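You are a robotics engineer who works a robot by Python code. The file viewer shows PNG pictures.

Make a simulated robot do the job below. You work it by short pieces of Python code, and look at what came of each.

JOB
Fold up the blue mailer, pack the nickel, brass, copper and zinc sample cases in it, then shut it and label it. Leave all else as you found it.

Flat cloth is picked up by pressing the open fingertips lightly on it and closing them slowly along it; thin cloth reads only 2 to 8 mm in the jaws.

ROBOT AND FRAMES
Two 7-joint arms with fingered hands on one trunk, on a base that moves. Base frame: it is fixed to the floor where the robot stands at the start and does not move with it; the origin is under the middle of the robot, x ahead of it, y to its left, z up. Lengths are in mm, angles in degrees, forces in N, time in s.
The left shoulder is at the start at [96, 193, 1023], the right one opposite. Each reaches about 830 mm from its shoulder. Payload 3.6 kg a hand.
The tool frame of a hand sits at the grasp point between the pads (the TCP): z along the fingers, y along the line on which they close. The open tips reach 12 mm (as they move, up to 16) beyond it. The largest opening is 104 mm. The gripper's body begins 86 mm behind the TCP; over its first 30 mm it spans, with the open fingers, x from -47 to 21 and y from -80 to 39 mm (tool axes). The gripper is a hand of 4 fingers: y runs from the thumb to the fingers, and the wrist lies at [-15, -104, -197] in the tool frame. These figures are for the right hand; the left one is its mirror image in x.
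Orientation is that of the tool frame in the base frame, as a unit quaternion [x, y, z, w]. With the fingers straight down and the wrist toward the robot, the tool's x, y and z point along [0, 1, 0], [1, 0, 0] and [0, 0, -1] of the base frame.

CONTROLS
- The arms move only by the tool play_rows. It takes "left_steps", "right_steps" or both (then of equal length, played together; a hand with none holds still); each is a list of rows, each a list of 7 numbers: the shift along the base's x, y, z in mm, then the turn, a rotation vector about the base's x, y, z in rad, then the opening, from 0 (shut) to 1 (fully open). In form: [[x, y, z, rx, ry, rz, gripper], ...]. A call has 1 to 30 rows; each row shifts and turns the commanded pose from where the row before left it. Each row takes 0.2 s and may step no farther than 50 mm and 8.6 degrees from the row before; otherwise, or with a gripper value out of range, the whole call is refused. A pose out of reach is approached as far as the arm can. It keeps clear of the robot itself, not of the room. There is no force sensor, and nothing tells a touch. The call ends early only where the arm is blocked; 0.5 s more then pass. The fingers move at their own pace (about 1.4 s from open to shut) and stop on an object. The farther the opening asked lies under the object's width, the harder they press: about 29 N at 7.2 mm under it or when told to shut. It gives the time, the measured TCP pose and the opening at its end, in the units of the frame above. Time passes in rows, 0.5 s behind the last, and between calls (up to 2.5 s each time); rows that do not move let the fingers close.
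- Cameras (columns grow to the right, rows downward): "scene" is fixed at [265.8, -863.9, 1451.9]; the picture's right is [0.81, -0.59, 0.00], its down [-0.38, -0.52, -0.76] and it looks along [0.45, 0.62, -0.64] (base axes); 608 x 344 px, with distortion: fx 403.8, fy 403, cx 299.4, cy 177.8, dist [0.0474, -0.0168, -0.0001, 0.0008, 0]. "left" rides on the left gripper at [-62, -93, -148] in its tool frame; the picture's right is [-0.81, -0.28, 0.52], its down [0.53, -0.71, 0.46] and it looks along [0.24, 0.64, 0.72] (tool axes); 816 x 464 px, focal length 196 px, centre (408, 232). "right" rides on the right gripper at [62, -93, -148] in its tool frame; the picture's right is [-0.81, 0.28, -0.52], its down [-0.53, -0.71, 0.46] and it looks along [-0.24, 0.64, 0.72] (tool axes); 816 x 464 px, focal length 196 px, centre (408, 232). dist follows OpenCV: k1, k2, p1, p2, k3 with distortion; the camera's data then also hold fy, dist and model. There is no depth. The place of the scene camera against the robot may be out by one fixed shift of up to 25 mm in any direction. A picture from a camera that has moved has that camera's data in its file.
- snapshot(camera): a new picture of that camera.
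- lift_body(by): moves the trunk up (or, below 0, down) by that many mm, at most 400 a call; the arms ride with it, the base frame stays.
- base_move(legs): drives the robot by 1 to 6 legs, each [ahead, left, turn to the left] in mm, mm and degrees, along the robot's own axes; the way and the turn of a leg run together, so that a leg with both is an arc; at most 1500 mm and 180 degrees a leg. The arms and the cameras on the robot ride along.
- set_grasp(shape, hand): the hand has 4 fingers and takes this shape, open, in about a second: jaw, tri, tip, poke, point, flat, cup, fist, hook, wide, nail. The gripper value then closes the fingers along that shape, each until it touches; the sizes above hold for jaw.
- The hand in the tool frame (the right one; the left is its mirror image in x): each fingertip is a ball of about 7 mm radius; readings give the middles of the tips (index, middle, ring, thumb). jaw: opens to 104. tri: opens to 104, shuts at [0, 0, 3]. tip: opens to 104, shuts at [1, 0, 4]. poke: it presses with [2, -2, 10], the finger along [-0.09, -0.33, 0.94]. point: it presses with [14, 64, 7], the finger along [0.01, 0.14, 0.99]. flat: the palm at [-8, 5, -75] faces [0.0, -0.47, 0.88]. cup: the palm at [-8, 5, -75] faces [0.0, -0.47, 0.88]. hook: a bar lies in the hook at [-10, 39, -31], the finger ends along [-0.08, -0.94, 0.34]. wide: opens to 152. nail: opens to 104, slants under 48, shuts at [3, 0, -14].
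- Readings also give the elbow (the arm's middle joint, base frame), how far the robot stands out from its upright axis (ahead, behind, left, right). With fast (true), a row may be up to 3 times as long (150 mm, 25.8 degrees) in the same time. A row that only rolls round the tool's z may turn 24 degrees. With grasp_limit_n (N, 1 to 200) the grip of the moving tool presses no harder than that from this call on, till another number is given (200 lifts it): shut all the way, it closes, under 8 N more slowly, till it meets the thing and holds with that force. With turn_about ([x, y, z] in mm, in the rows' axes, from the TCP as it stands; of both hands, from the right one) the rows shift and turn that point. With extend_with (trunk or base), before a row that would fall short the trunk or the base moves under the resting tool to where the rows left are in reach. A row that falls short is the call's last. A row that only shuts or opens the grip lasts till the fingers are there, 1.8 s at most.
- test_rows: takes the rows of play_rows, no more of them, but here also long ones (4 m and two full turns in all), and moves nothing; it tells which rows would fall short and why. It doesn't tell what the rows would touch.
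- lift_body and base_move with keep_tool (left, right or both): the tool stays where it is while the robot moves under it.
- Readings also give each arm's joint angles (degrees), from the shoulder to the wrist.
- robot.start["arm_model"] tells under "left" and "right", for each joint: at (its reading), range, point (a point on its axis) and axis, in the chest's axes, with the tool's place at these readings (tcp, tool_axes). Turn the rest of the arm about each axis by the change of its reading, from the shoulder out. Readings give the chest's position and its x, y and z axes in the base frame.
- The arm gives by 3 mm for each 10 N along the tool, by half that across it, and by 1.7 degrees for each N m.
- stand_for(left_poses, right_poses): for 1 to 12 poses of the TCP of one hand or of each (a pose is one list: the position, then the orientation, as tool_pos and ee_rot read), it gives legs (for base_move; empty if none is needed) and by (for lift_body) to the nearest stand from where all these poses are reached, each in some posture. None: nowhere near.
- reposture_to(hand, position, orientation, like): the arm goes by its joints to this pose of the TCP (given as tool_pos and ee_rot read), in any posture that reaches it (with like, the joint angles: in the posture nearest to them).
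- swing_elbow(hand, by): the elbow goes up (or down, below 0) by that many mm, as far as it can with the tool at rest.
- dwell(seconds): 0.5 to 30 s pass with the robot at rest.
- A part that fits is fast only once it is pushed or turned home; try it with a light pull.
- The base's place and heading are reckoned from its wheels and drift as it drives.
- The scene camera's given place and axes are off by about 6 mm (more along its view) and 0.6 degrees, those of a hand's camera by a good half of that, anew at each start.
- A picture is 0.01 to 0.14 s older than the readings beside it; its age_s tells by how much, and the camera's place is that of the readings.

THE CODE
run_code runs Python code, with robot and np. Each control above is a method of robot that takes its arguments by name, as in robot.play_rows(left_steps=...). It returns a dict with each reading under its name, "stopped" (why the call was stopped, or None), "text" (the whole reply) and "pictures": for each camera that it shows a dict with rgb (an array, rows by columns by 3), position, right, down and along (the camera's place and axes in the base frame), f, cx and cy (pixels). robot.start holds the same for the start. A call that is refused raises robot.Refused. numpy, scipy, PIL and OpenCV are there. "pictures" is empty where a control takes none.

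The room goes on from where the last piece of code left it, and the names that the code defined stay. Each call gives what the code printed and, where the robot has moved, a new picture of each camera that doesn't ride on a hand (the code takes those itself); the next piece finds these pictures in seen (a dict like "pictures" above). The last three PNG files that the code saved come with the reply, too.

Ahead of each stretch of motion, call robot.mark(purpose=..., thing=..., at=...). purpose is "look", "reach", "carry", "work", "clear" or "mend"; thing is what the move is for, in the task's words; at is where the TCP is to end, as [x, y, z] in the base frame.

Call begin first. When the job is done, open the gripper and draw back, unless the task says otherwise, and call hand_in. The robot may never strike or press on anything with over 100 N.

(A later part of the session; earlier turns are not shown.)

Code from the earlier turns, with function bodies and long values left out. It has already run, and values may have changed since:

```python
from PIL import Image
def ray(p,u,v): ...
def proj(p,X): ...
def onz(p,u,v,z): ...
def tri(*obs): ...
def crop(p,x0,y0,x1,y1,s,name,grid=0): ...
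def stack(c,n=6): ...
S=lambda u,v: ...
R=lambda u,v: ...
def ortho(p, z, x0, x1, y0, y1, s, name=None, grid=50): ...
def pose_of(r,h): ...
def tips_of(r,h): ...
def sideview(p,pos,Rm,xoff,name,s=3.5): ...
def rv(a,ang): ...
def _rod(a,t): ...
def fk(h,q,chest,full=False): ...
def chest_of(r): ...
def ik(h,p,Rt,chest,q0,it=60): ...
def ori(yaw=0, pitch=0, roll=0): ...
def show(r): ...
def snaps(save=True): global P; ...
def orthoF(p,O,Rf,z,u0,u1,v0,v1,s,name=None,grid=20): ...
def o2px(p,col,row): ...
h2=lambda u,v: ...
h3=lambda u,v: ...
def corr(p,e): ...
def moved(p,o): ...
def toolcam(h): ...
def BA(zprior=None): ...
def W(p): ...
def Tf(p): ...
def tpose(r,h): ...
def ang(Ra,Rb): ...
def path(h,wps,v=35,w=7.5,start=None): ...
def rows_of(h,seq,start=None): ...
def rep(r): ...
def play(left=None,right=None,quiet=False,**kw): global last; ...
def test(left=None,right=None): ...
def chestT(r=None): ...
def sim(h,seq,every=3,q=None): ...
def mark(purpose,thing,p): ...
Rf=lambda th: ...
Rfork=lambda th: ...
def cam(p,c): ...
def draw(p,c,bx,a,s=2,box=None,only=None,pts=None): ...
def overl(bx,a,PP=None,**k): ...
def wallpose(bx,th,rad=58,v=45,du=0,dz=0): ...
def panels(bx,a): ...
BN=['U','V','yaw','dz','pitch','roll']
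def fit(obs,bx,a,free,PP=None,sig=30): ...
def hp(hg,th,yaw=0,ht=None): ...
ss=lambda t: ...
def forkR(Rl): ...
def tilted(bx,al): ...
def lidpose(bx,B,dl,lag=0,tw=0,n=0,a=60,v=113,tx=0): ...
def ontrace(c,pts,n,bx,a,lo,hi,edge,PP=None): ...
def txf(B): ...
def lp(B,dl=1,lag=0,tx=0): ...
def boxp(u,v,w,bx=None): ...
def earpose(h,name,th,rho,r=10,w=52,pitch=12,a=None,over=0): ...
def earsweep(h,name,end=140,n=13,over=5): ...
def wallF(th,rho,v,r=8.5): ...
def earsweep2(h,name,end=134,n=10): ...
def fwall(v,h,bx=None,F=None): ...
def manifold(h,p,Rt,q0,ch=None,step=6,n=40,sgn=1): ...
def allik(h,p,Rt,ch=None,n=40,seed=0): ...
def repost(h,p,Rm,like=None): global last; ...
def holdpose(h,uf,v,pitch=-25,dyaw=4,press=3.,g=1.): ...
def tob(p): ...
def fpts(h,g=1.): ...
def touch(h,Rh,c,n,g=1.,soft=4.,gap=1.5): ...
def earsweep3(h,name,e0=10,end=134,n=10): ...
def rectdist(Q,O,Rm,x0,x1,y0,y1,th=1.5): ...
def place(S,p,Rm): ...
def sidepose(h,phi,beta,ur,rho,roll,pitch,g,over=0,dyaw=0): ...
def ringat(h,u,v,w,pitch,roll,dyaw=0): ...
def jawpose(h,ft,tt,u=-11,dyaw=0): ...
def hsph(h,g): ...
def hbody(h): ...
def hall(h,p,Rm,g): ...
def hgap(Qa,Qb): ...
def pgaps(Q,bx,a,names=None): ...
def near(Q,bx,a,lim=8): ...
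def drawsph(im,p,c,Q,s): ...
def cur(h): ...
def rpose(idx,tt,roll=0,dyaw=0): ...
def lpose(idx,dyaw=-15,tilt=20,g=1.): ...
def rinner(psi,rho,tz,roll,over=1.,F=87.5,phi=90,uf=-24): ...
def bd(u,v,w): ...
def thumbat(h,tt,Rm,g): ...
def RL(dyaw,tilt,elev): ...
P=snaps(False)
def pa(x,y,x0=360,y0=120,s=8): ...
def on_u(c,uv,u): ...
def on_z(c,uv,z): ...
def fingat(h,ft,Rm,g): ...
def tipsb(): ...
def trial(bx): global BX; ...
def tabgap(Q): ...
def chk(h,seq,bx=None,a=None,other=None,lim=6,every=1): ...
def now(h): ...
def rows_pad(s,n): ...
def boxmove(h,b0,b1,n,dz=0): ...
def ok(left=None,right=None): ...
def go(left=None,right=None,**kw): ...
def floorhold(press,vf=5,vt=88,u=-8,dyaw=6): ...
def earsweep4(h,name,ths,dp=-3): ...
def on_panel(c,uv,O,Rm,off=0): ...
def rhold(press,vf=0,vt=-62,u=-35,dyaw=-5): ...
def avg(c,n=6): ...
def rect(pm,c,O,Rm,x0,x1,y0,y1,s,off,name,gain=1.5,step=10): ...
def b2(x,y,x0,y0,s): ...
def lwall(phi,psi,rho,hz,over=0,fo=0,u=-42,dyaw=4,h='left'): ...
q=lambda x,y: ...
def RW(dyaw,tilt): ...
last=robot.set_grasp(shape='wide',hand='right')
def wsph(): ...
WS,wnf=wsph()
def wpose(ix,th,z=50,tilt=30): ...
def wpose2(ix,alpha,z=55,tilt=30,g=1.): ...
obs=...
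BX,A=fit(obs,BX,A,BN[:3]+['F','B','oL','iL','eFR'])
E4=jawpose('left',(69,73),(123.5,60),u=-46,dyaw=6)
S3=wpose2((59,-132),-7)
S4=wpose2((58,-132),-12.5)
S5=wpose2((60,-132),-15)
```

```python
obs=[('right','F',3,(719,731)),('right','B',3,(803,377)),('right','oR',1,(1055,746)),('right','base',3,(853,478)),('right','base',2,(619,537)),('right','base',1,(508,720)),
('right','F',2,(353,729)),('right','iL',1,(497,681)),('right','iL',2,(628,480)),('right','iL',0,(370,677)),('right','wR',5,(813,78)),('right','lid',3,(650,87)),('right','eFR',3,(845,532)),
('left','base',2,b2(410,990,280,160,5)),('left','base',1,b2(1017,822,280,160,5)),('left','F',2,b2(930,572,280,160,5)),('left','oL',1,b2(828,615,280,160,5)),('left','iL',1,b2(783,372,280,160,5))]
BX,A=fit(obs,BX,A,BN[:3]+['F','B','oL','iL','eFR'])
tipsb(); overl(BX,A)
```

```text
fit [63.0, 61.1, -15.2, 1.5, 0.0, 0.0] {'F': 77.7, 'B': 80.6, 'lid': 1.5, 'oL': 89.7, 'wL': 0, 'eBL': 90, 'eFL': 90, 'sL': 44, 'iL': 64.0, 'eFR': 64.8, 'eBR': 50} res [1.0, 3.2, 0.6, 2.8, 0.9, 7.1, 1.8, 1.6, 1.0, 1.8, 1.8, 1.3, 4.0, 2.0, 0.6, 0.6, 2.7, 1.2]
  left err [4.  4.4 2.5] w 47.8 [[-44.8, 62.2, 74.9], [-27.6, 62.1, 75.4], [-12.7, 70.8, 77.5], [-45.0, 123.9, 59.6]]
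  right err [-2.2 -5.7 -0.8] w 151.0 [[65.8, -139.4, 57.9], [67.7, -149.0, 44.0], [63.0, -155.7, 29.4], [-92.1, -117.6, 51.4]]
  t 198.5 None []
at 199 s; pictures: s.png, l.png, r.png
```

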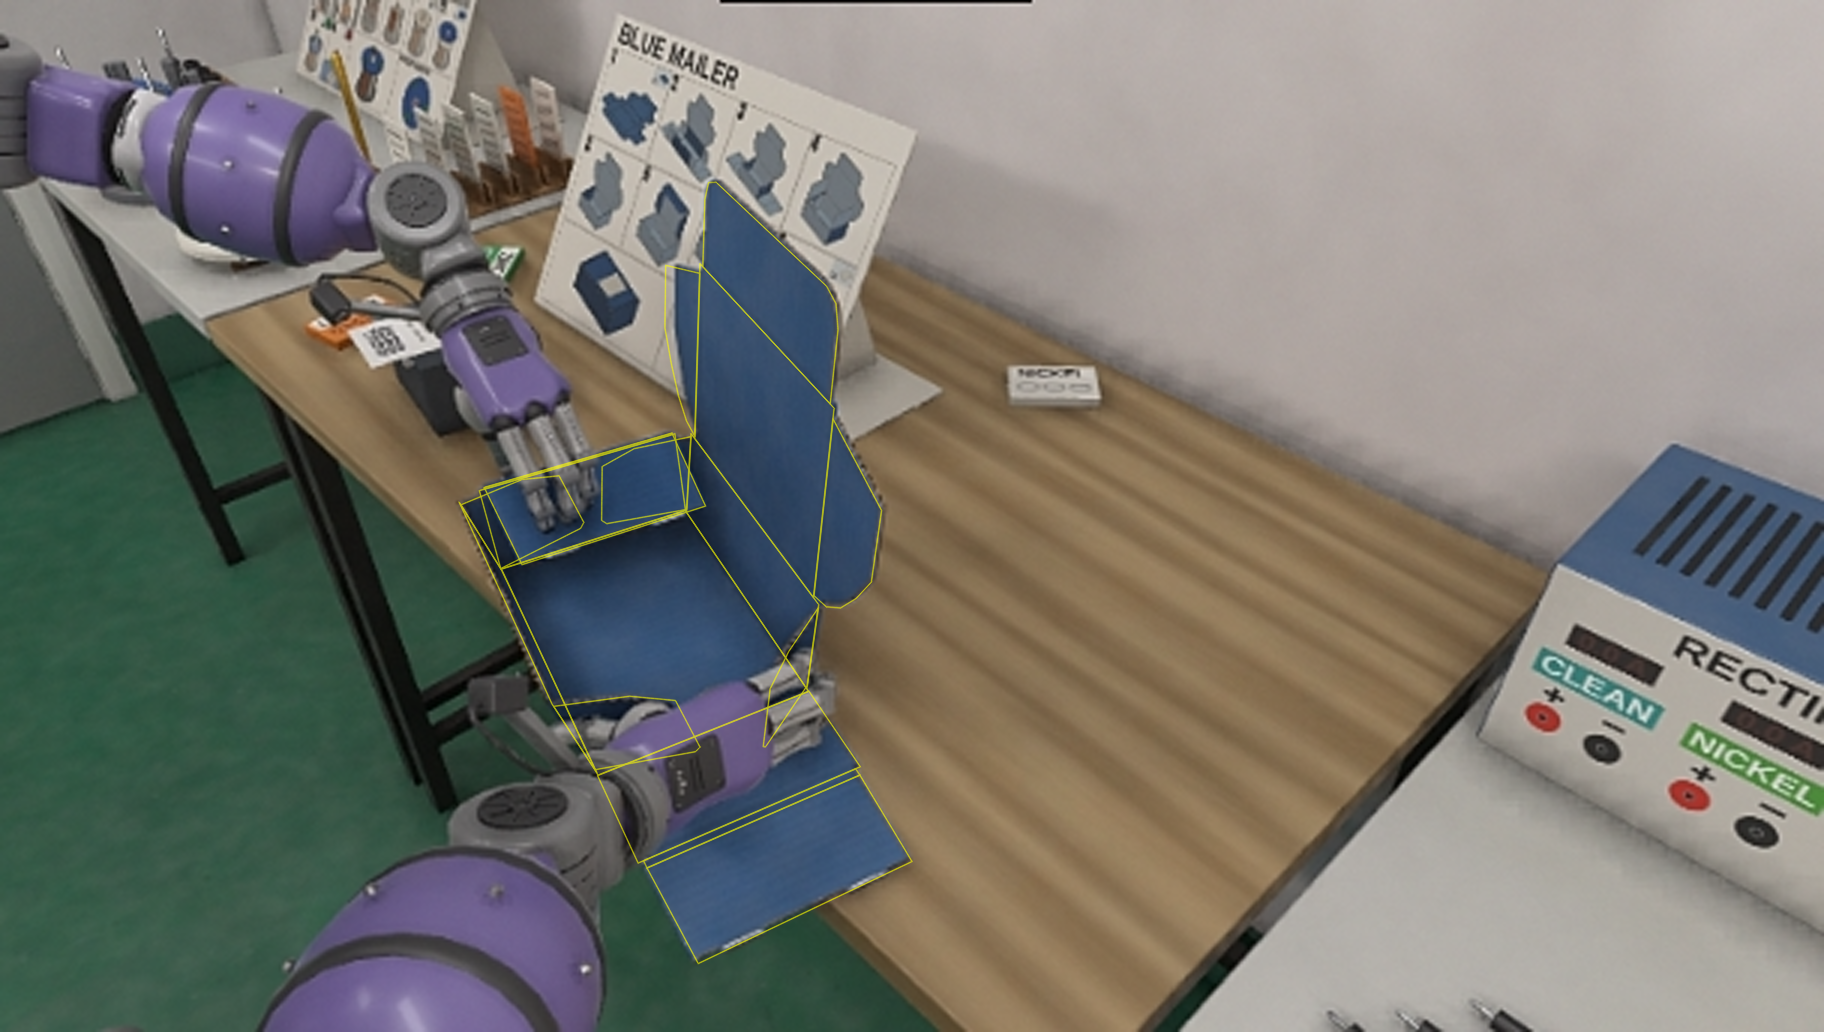

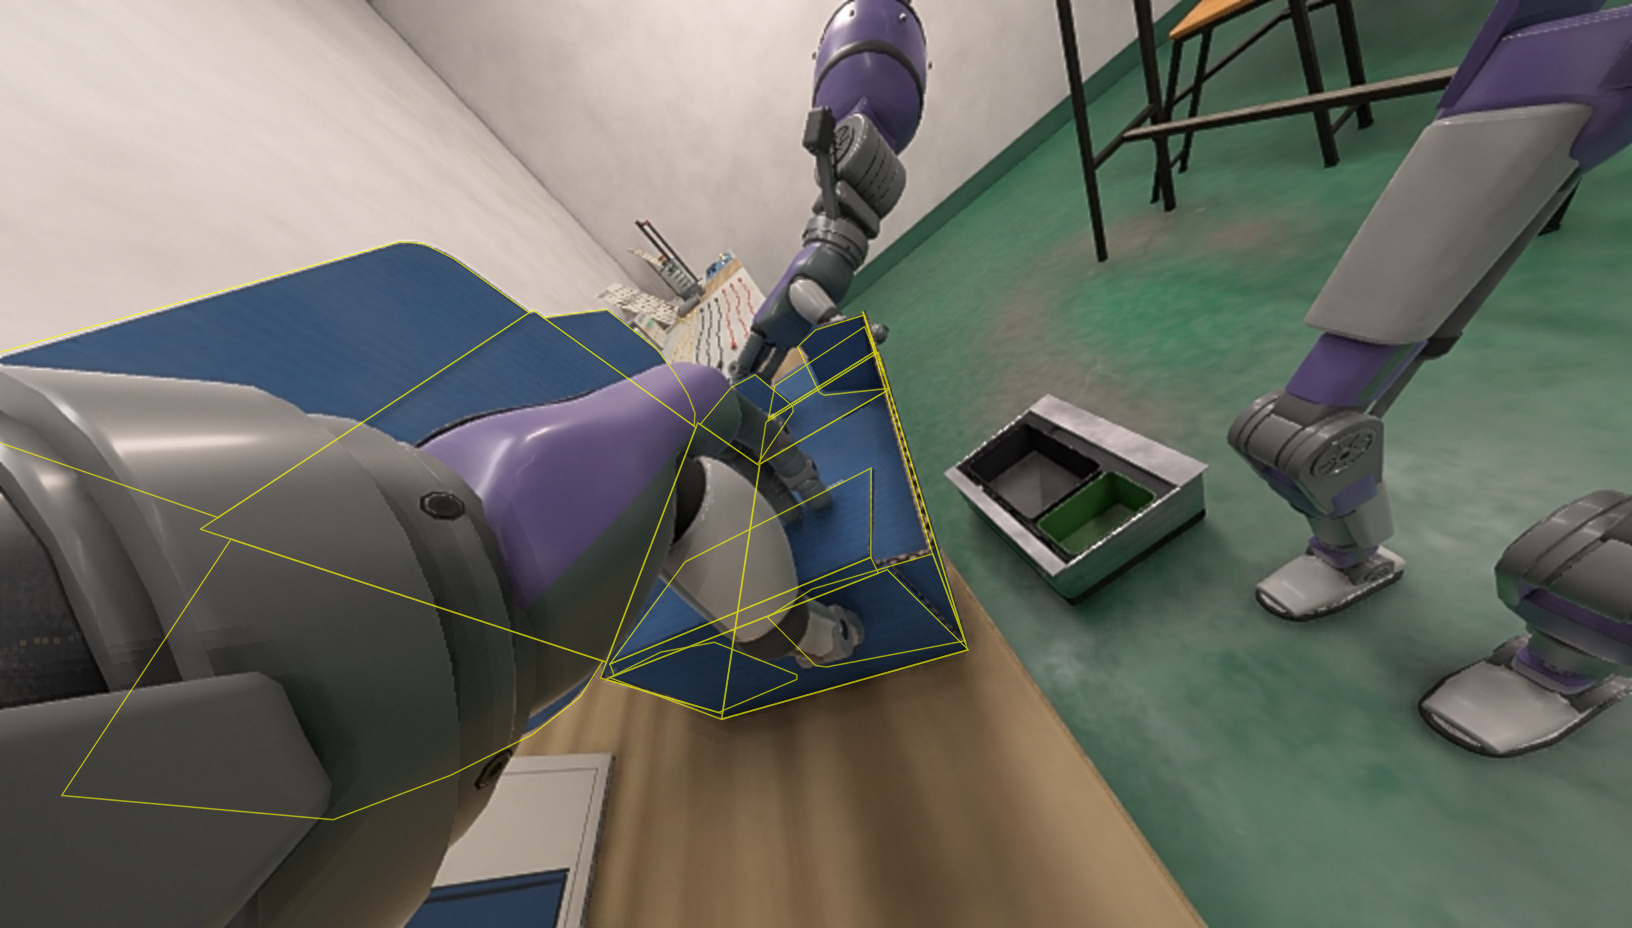

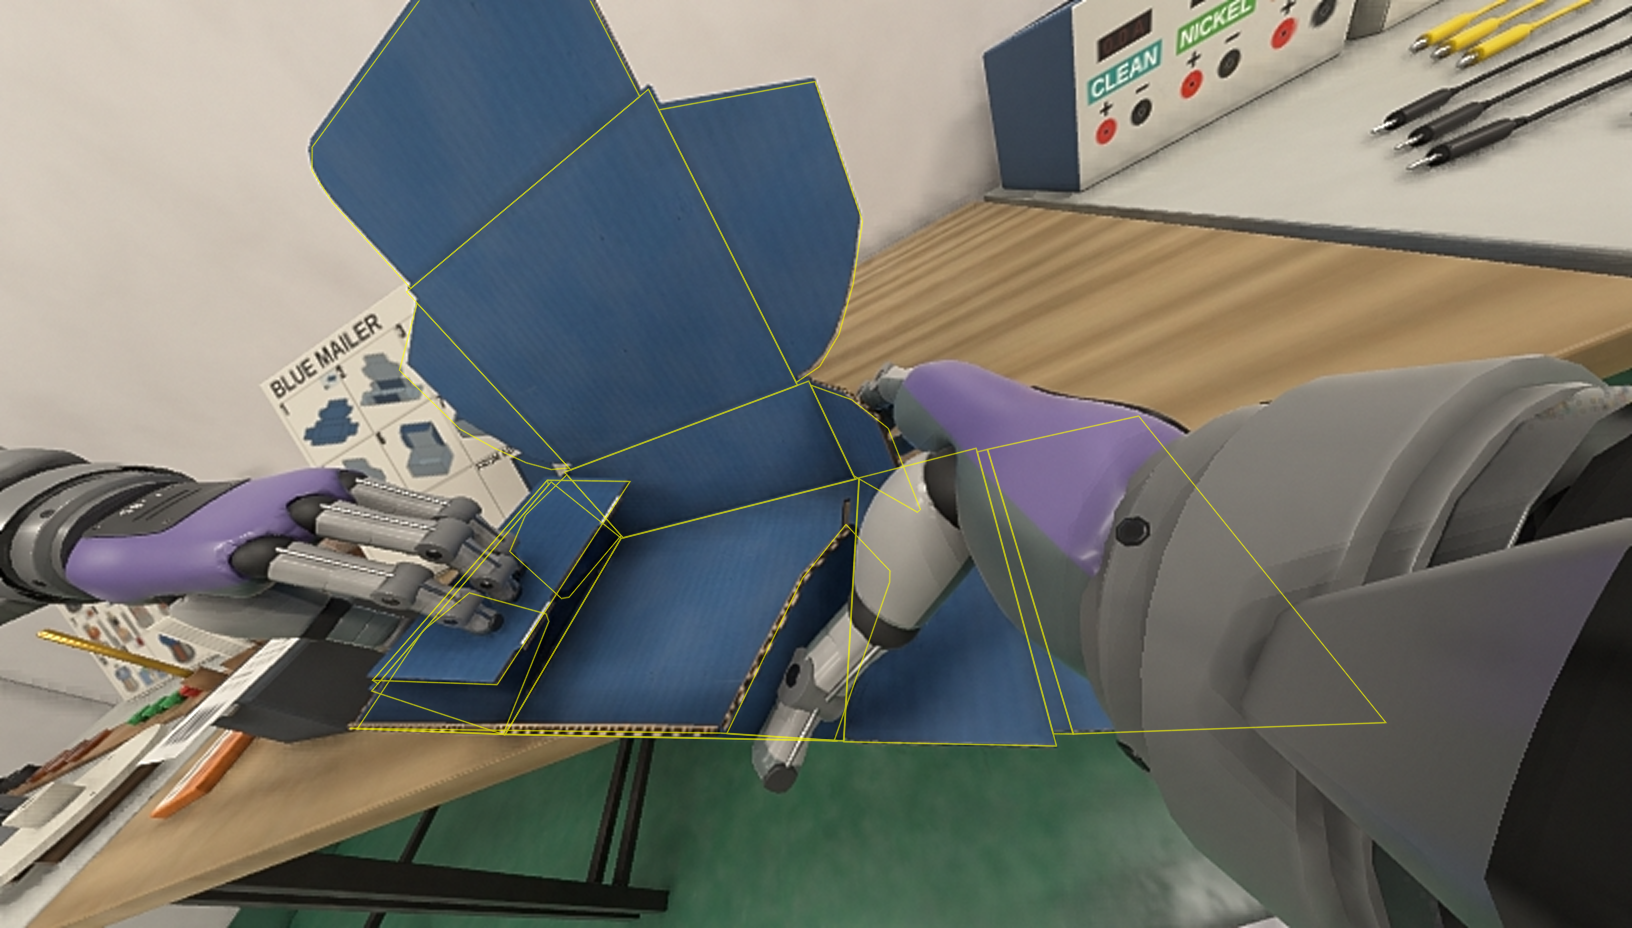

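```python
p,Rm,g=now('right')
r=go(right=[(p,Rm,0.),(p,Rm,0.)]); print(last['right_fingertips'])
snaps(False); crop(P['left'],280,140,520,400,5,'s.png'); Image.fromarray(P['right']['rgb']).resize((1632,928),Image.LANCZOS).save('r.png')
```

```text
left err [3.9 4.6 2.4] w 49.6 [[-44.8, 62.4, 74.9], [-26.3, 62.0, 74.7], [-12.8, 71.0, 77.4], [-46.2, 127.0, 59.3]]
  right err [-2.3 -3.4  0.5] w 144.5 [[68.8, -138.7, 59.8], [62.0, -141.2, 43.2], [54.6, -147.8, 27.3], [-91.6, -113.3, 51.6]]
  t 200.0 None []
[[6.2, 81.2, -12.0], [-10.1, 75.0, -6.9], [-27.8, 69.0, -5.7], [-3.8, -81.1, -13.4]]
at 200 s; pictures: scene, s.png, r.png
```

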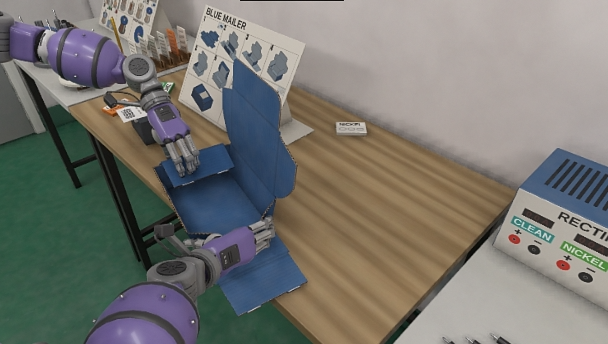

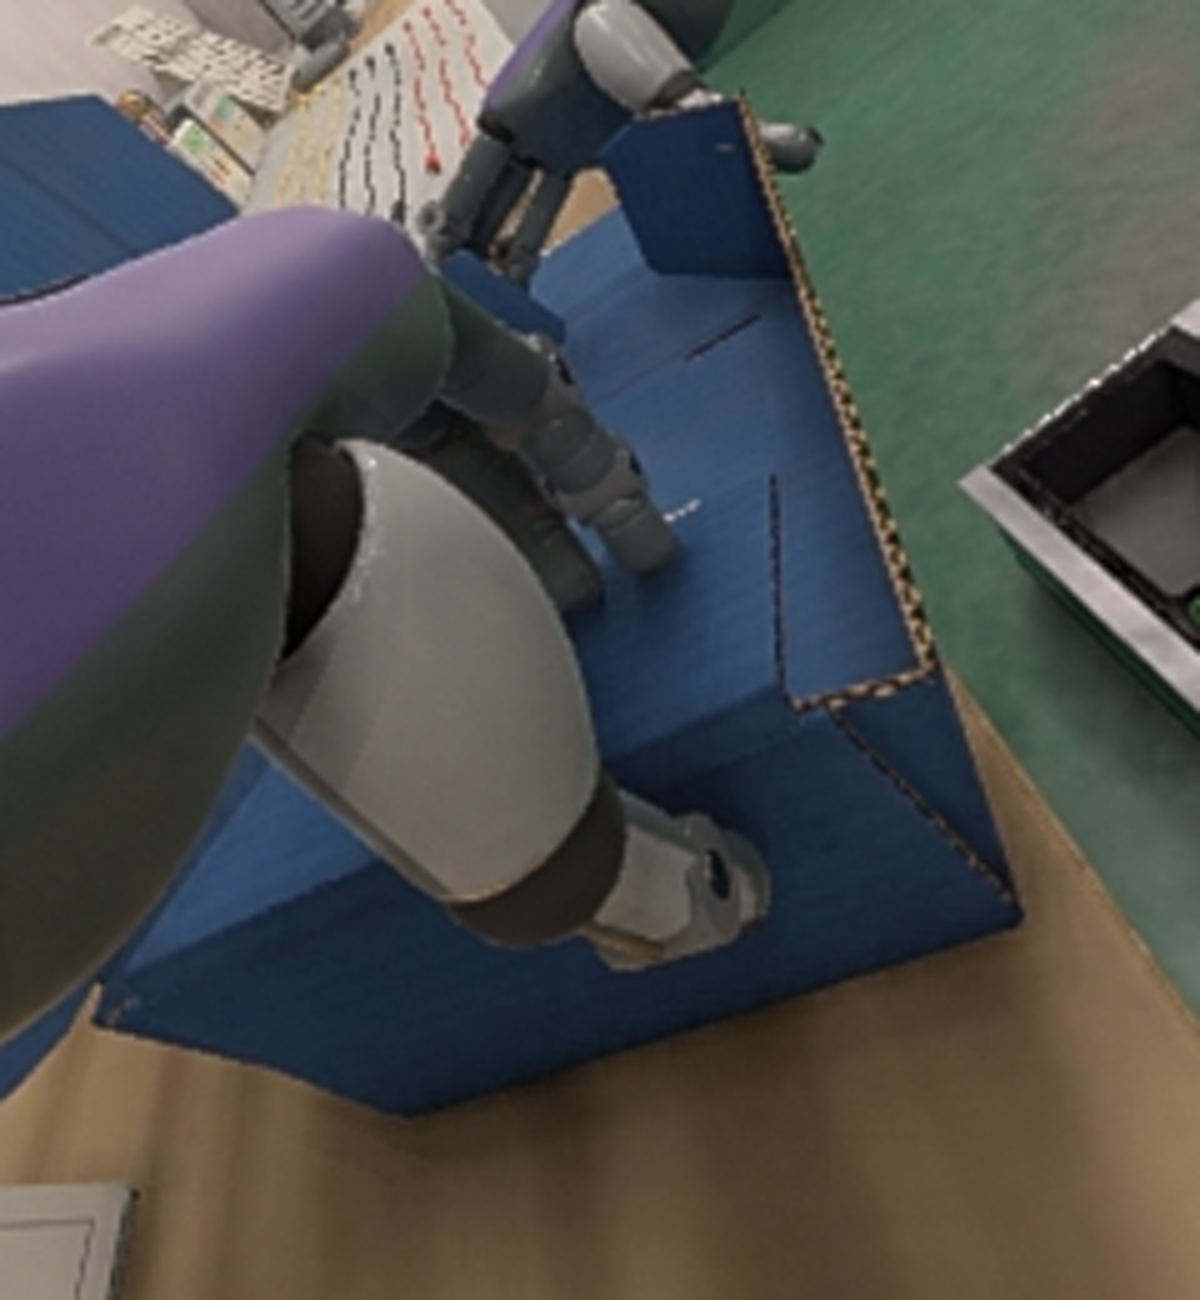

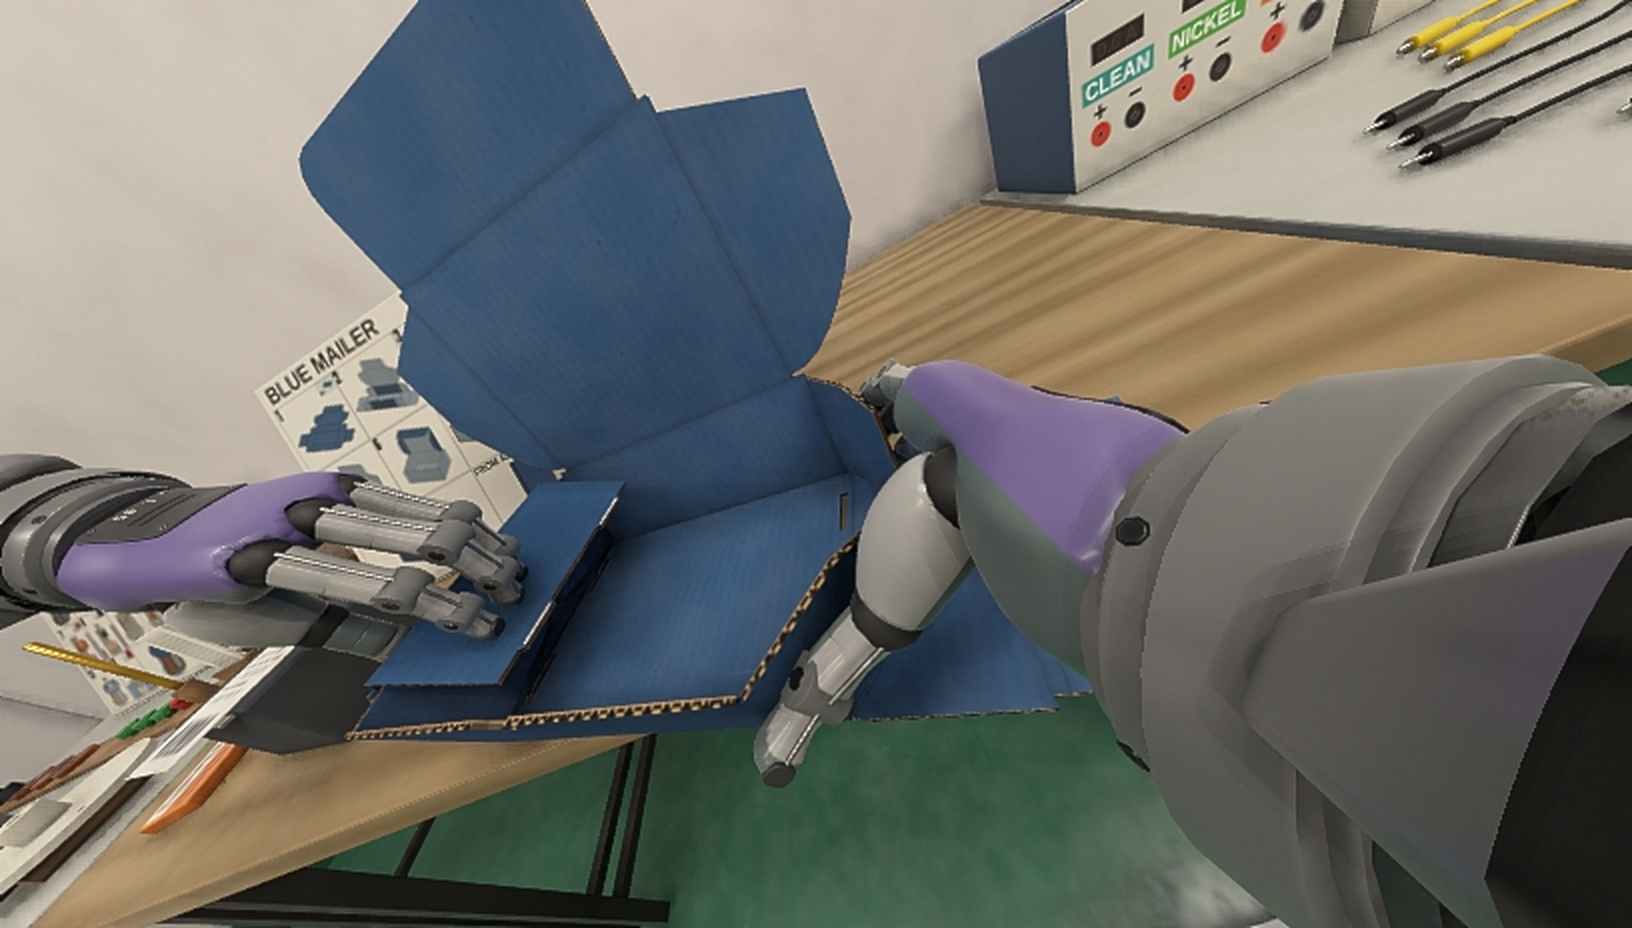

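```python
q=lambda x,y: b2(x,y,280,140,5)
obs=[('right','F',3,(738,698)),('right','B',3,(800,375)),('right','oR',1,(1057,708)),('right','base',3,(847,472)),('right','base',2,(616,540)),('right','base',(40.2,-111.3),(843,511)),
('right','F',2,(350,736)),('right','iL',1,(502,685)),('right','iL',2,(625,483)),('right','iL',0,(368,683)),('right','wR',5,(805,88)),('right','lid',3,(645,97)),
('left','base',2,q(408,1117)),('left','base',1,q(1022,915)),('left','F',2,q(930,672)),('left','oL',1,q(828,715)),('left','iL',1,q(772,478)),('left','B',2,q(98,1020)),('left','base',(-40.2,-111.3),q(722,338))]
BX,A=fit(obs,BX,A,BN[:3]+['F','B','oL','iL'])
tipsb(); overl(BX,A)
```

```text
fit [67.0, 63.5, -13.1, 1.5, 0.0, 0.0] {'F': 78.3, 'B': 80.7, 'lid': 1.5, 'oL': 90.2, 'wL': 0, 'eBL': 90, 'eFL': 90, 'sL': 44, 'iL': 64.2, 'eFR': 64.8, 'eBR': 50} res [0.6, 1.8, 0.5, 3.5, 1.4, 1.2, 2.1, 0.4, 1.1, 2.5, 0.3, 0.7, 1.9, 1.7, 1.0, 1.0, 0.4, 2.0, 1.1]
  left err [4.1 4.4 2.4] w 49.6 [[-45.8, 60.8, 74.9], [-27.3, 59.7, 74.7], [-13.5, 68.1, 77.4], [-44.8, 125.4, 59.3]]
  right err [-2.4 -3.3  0.5] w 144.5 [[60.3, -144.4, 59.8], [53.4, -146.7, 43.2], [45.8, -152.9, 27.3], [-99.1, -113.1, 51.6]]
  t 200.0 None []
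at 200 s; pictures: s.png, l.png, r.png
```

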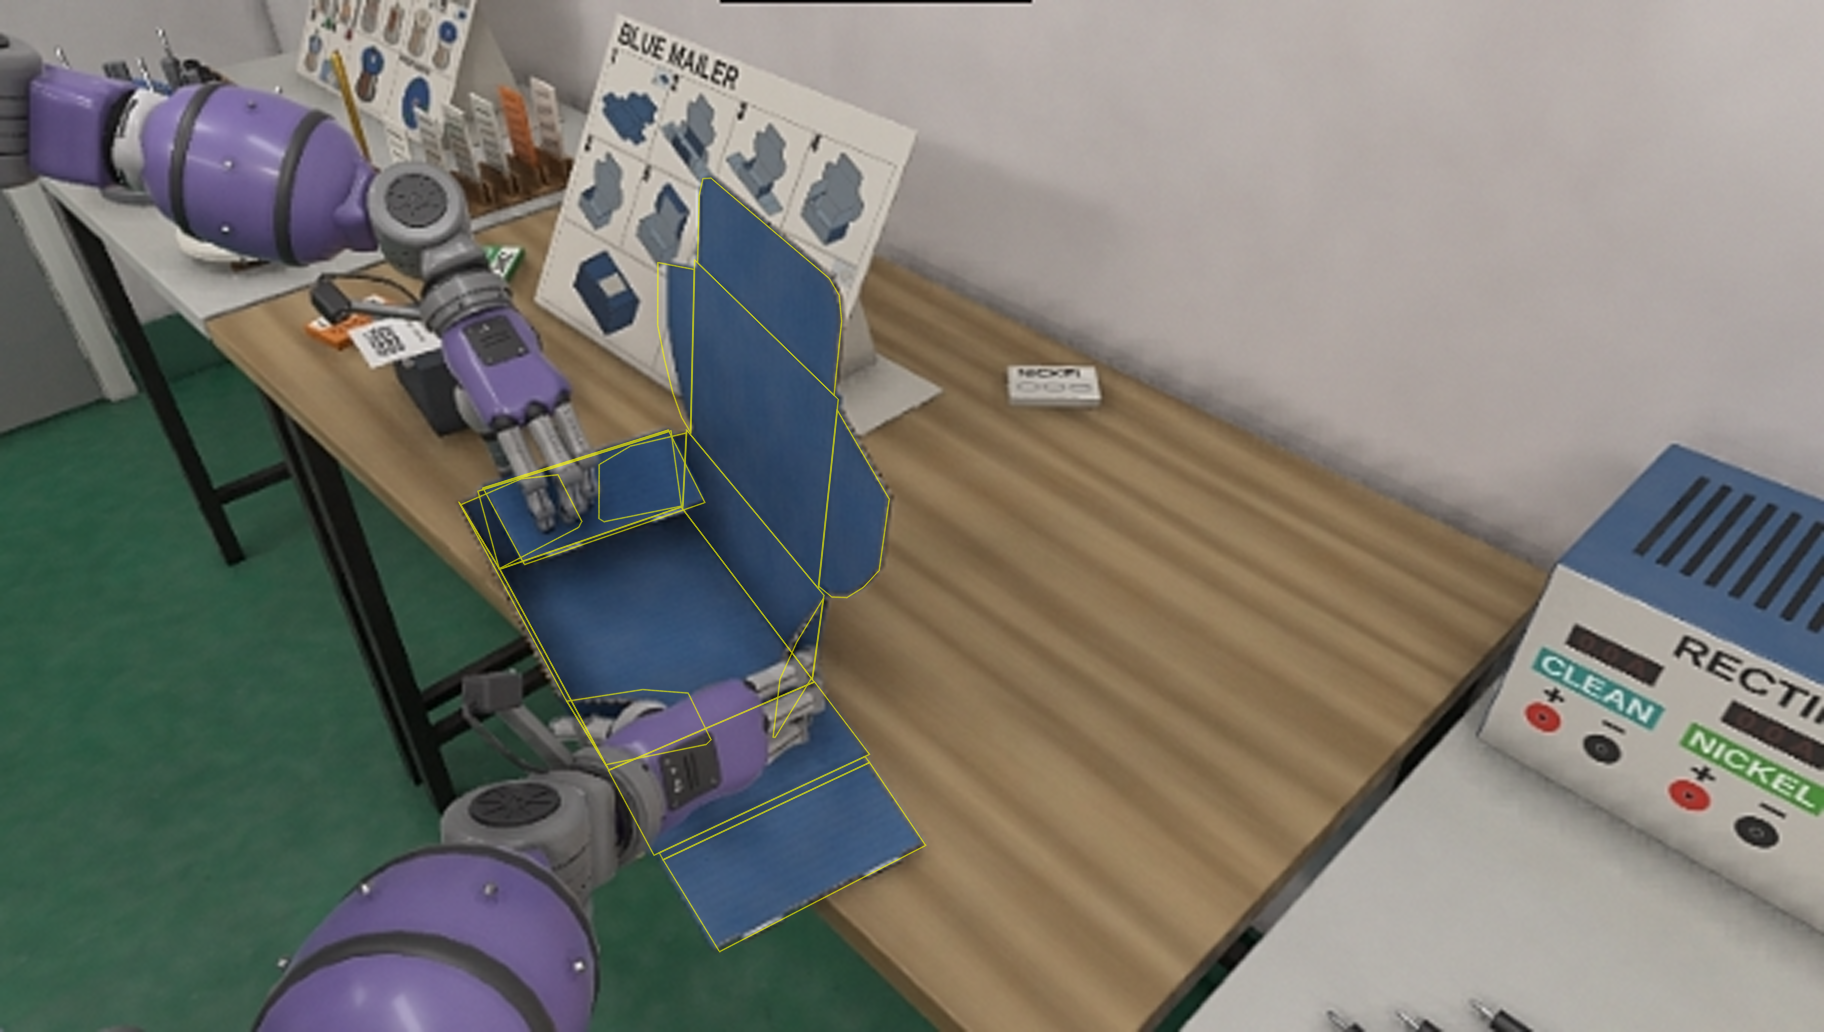

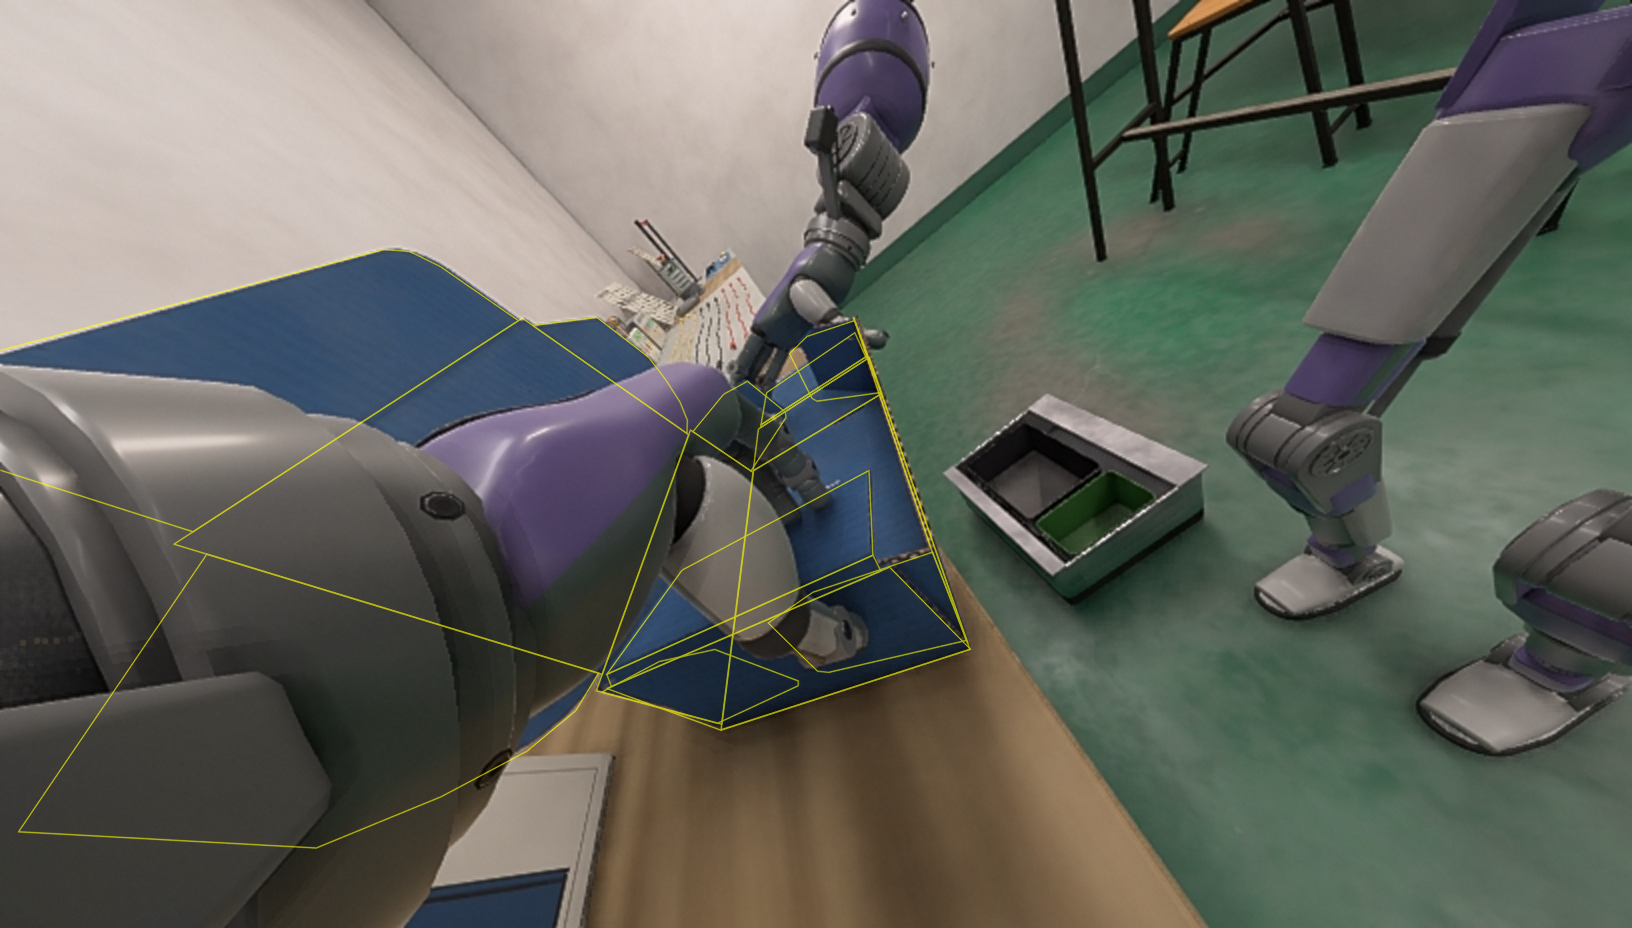

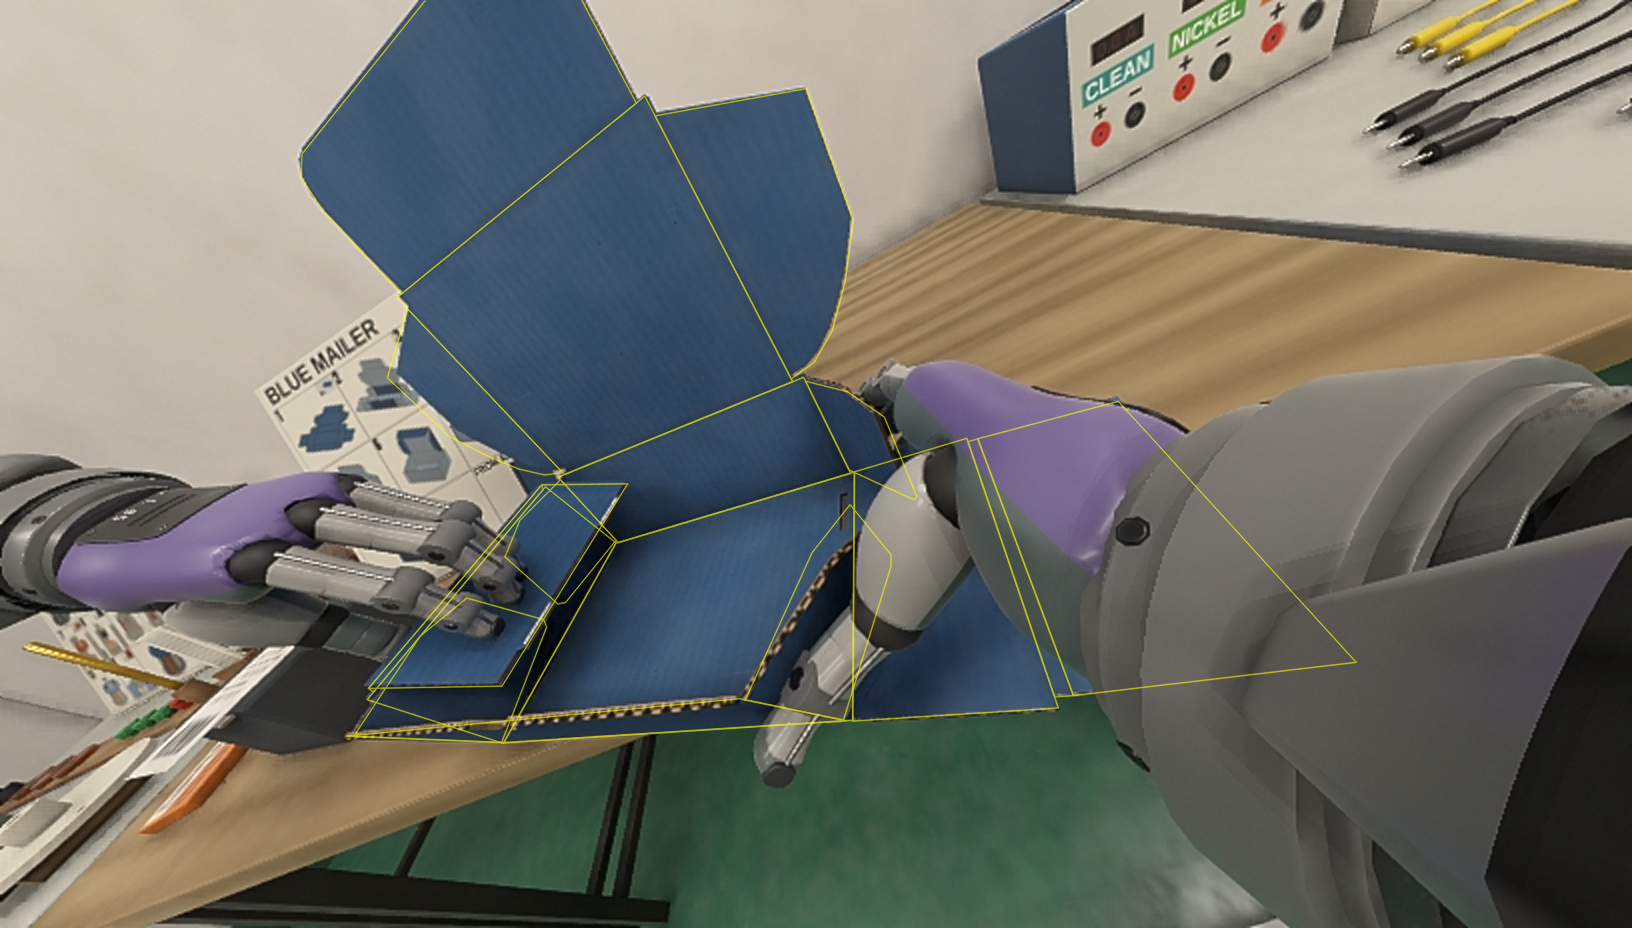

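```python
def rotabout(h,c,ax,deg,shift=(0,0,0),g=None):
    p,Rm,g0=now(h); Rz=rv(ax,deg); return c+Rz@(p-c)+np.array(shift),Rz@Rm,g0 if g is None else g
ix=Tf(tips_of(last,'right'))[0]
S6=rotabout('right',ix,[0,0,1],-4,bd(0,1,0))
E5=jawpose('left',(61,87),(119,60),u=-48,dyaw=6)
r=go(left=path('left',[(*E5,2)]),right=path('right',[(*now('right'),1),(*S6,3)])); print(last['right_fingertips'])
snaps(False); crop(P['left'],280,140,520,400,5,'s.png'); Image.fromarray(P['right']['rgb']).resize((1632,928),Image.LANCZOS).save('r.png')
```

```text
left err [ 1.2 -0.7 -0.4] w 49.2 [[-50.4, 64.0, 84.4], [-31.6, 63.0, 86.4], [-18.1, 72.1, 85.6], [-50.5, 123.7, 56.5]]
  right err [ 0.1 -0.4  0.3] w 130.7 [[56.9, -135.8, 58.3], [50.4, -138.4, 40.1], [47.4, -147.9, 28.2], [-81.0, -93.1, 47.7]]
  t 202.3 None []
[[7.0, 74.0, -8.1], [-11.0, 68.6, -2.9], [-26.3, 68.7, -5.5], [-3.1, -70.4, -4.8]]
at 202 s; pictures: scene, s.png, r.png
```

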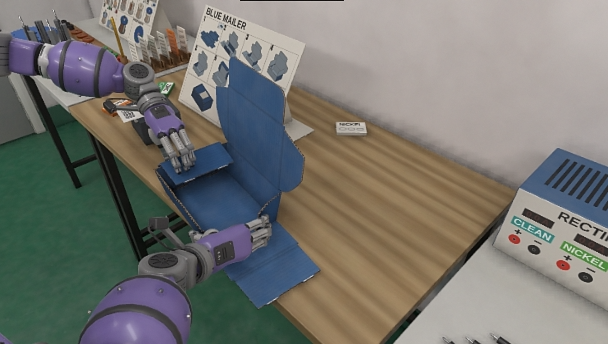

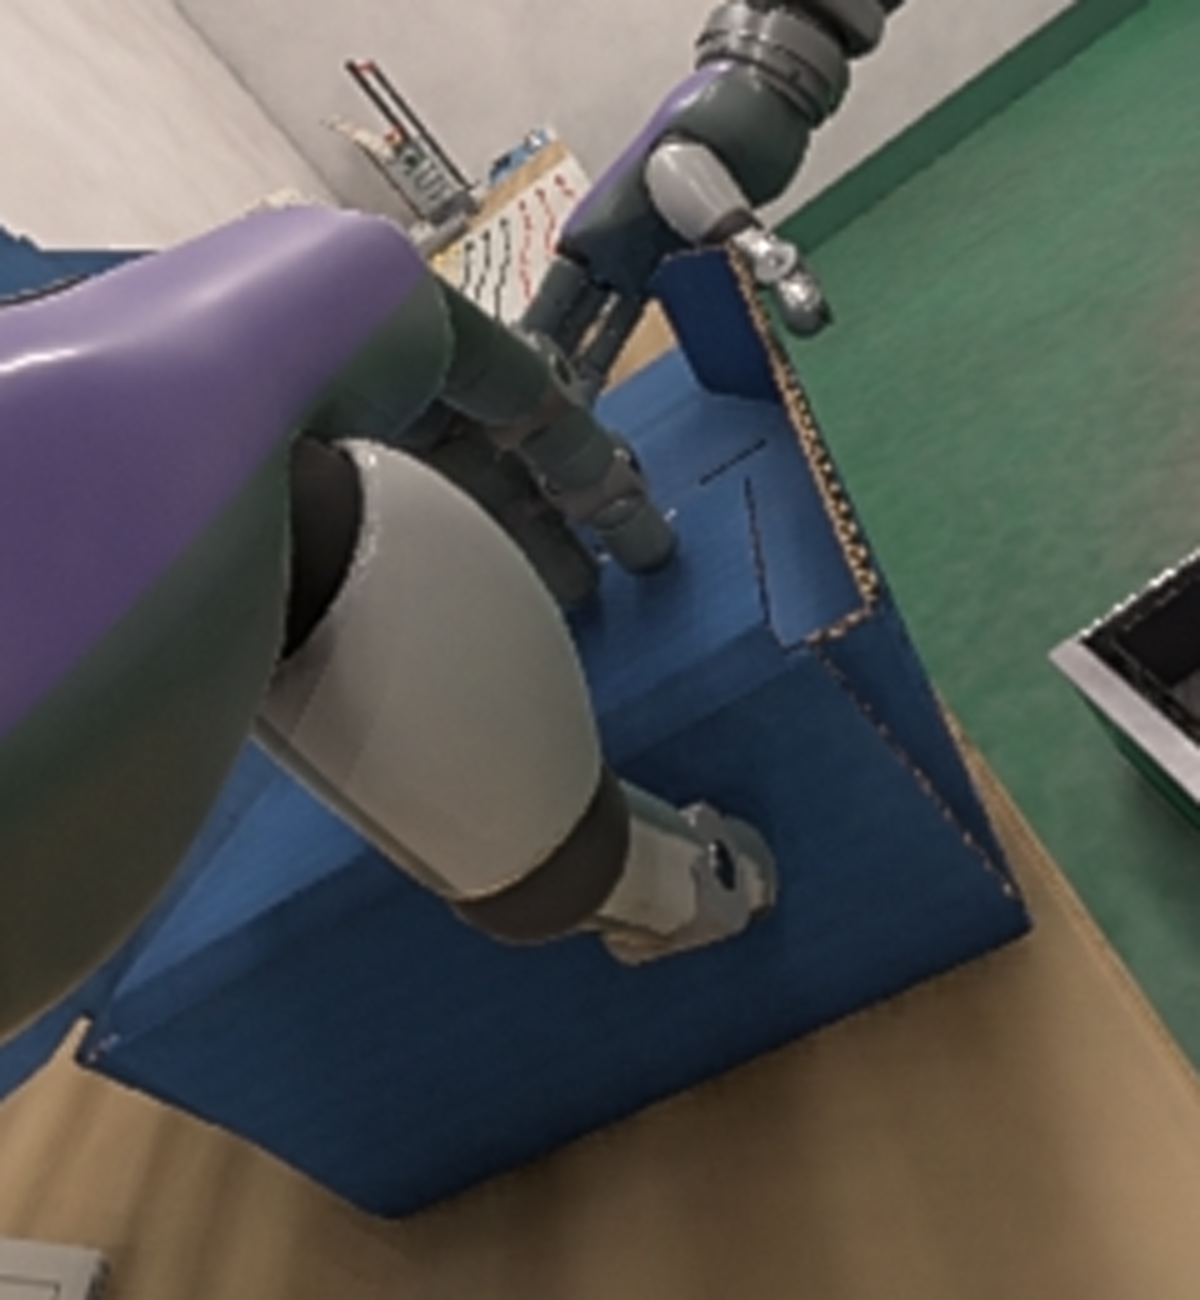

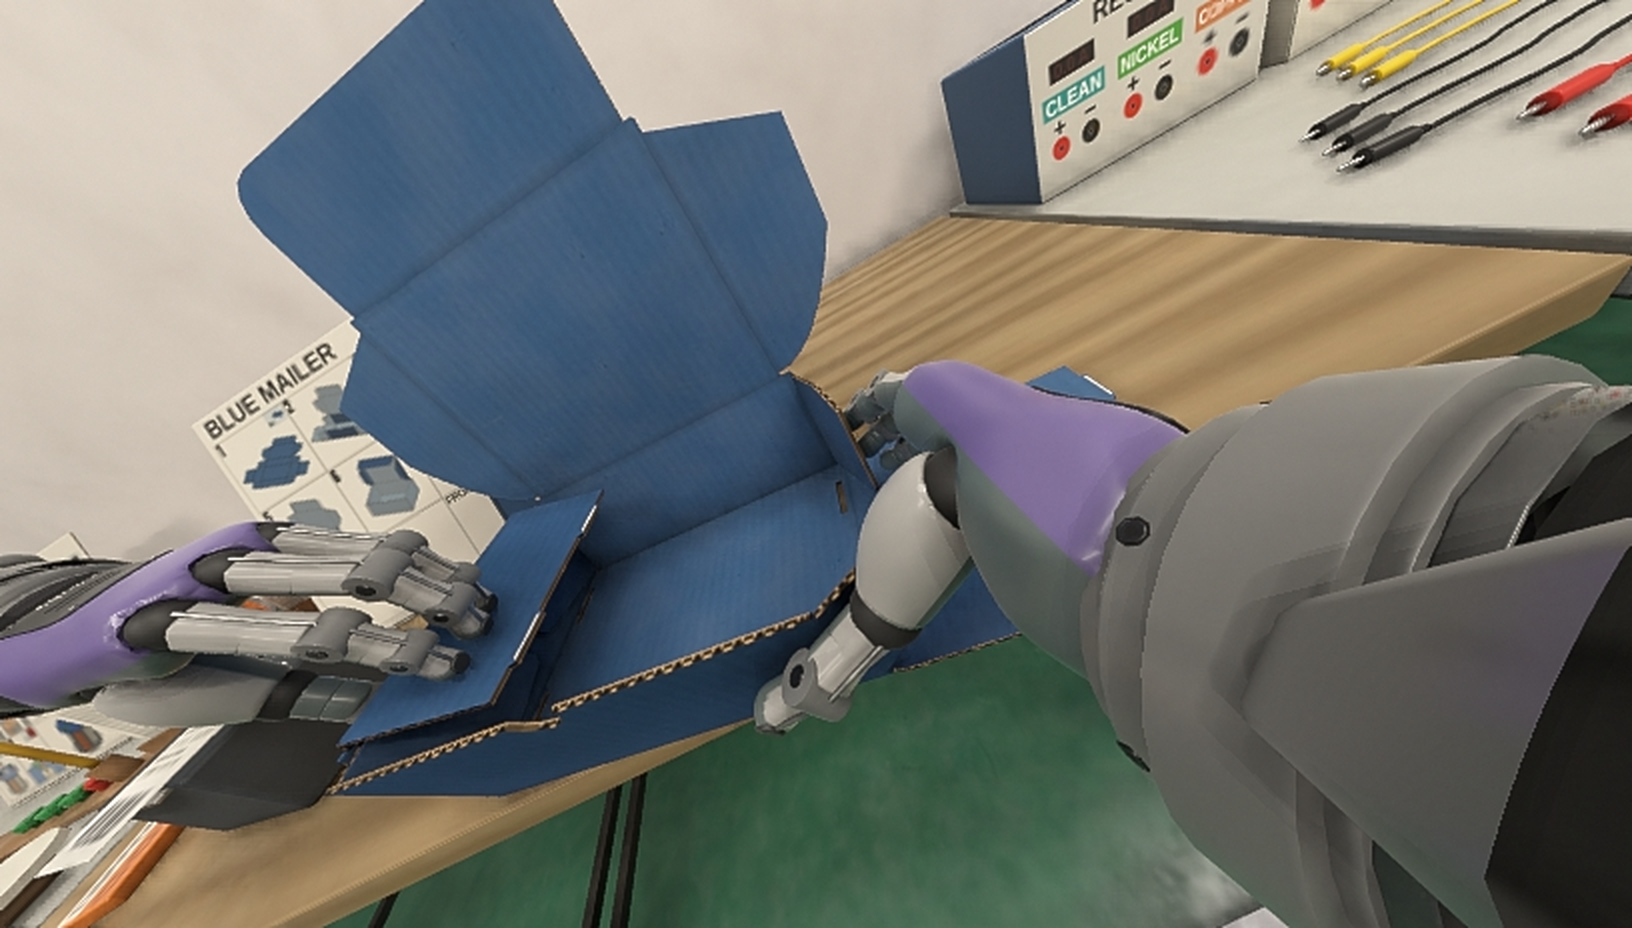

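```python
obs=[('right','B',3,(786,372)),('right','base',3,(836,463)),('right','base',2,(598,568)),('right','base',(40.2,-111.3),(842,498)),('right','base',1,(497,795)),('right','iR',2,(1066,367)),('right','F',3,(818,612)),
('right','F',2,(330,793)),('right','iL',1,(492,704)),('right','iL',2,(602,491)),('right','iL',0,(340,745)),('right','wR',5,(780,112)),('right','lid',3,(631,119)),
('left','base',2,q(392,1218)),('left','base',1,q(1032,928)),('left','F',2,q(873,600)),('left','oL',1,q(812,650)),('left','iL',1,q(748,480)),('left','B',2,q(82,1057)),('left','base',(-40.2,-111.3),q(733,463)),('left','F',3,q(730,250))]
BX,A=fit(obs,BX,A,BN[:3]+['F','B','oL','iL'])
tipsb(); overl(BX,A)
```

```text
fit [75.5, 60.7, -7.4, 1.5, 0.0, 0.0] {'F': 81.2, 'B': 79.7, 'lid': 1.5, 'oL': 88.3, 'wL': 0, 'eBL': 90, 'eFL': 90, 'sL': 44, 'iL': 59.7, 'eFR': 64.8, 'eBR': 50} res [1.0, 2.5, 2.1, 1.2, 0.6, 1.8, 5.8, 4.3, 0.1, 0.5, 2.9, 0.2, 0.8, 2.1, 2.5, 2.5, 3.1, 0.9, 3.1, 1.2, 2.9]
  left err [ 1.2 -0.8 -0.4] w 49.2 [[-52.6, 70.3, 84.4], [-34.0, 67.5, 86.4], [-19.6, 75.2, 85.6], [-46.7, 129.7, 56.5]]
  right err [ 0.  -0.4  0.3] w 130.7 [[34.3, -139.2, 58.3], [27.6, -141.1, 40.1], [23.7, -150.2, 28.2], [-98.7, -83.0, 47.7]]
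  t 202.3 None []
at 202 s; pictures: s.png, l.png, r.png
```

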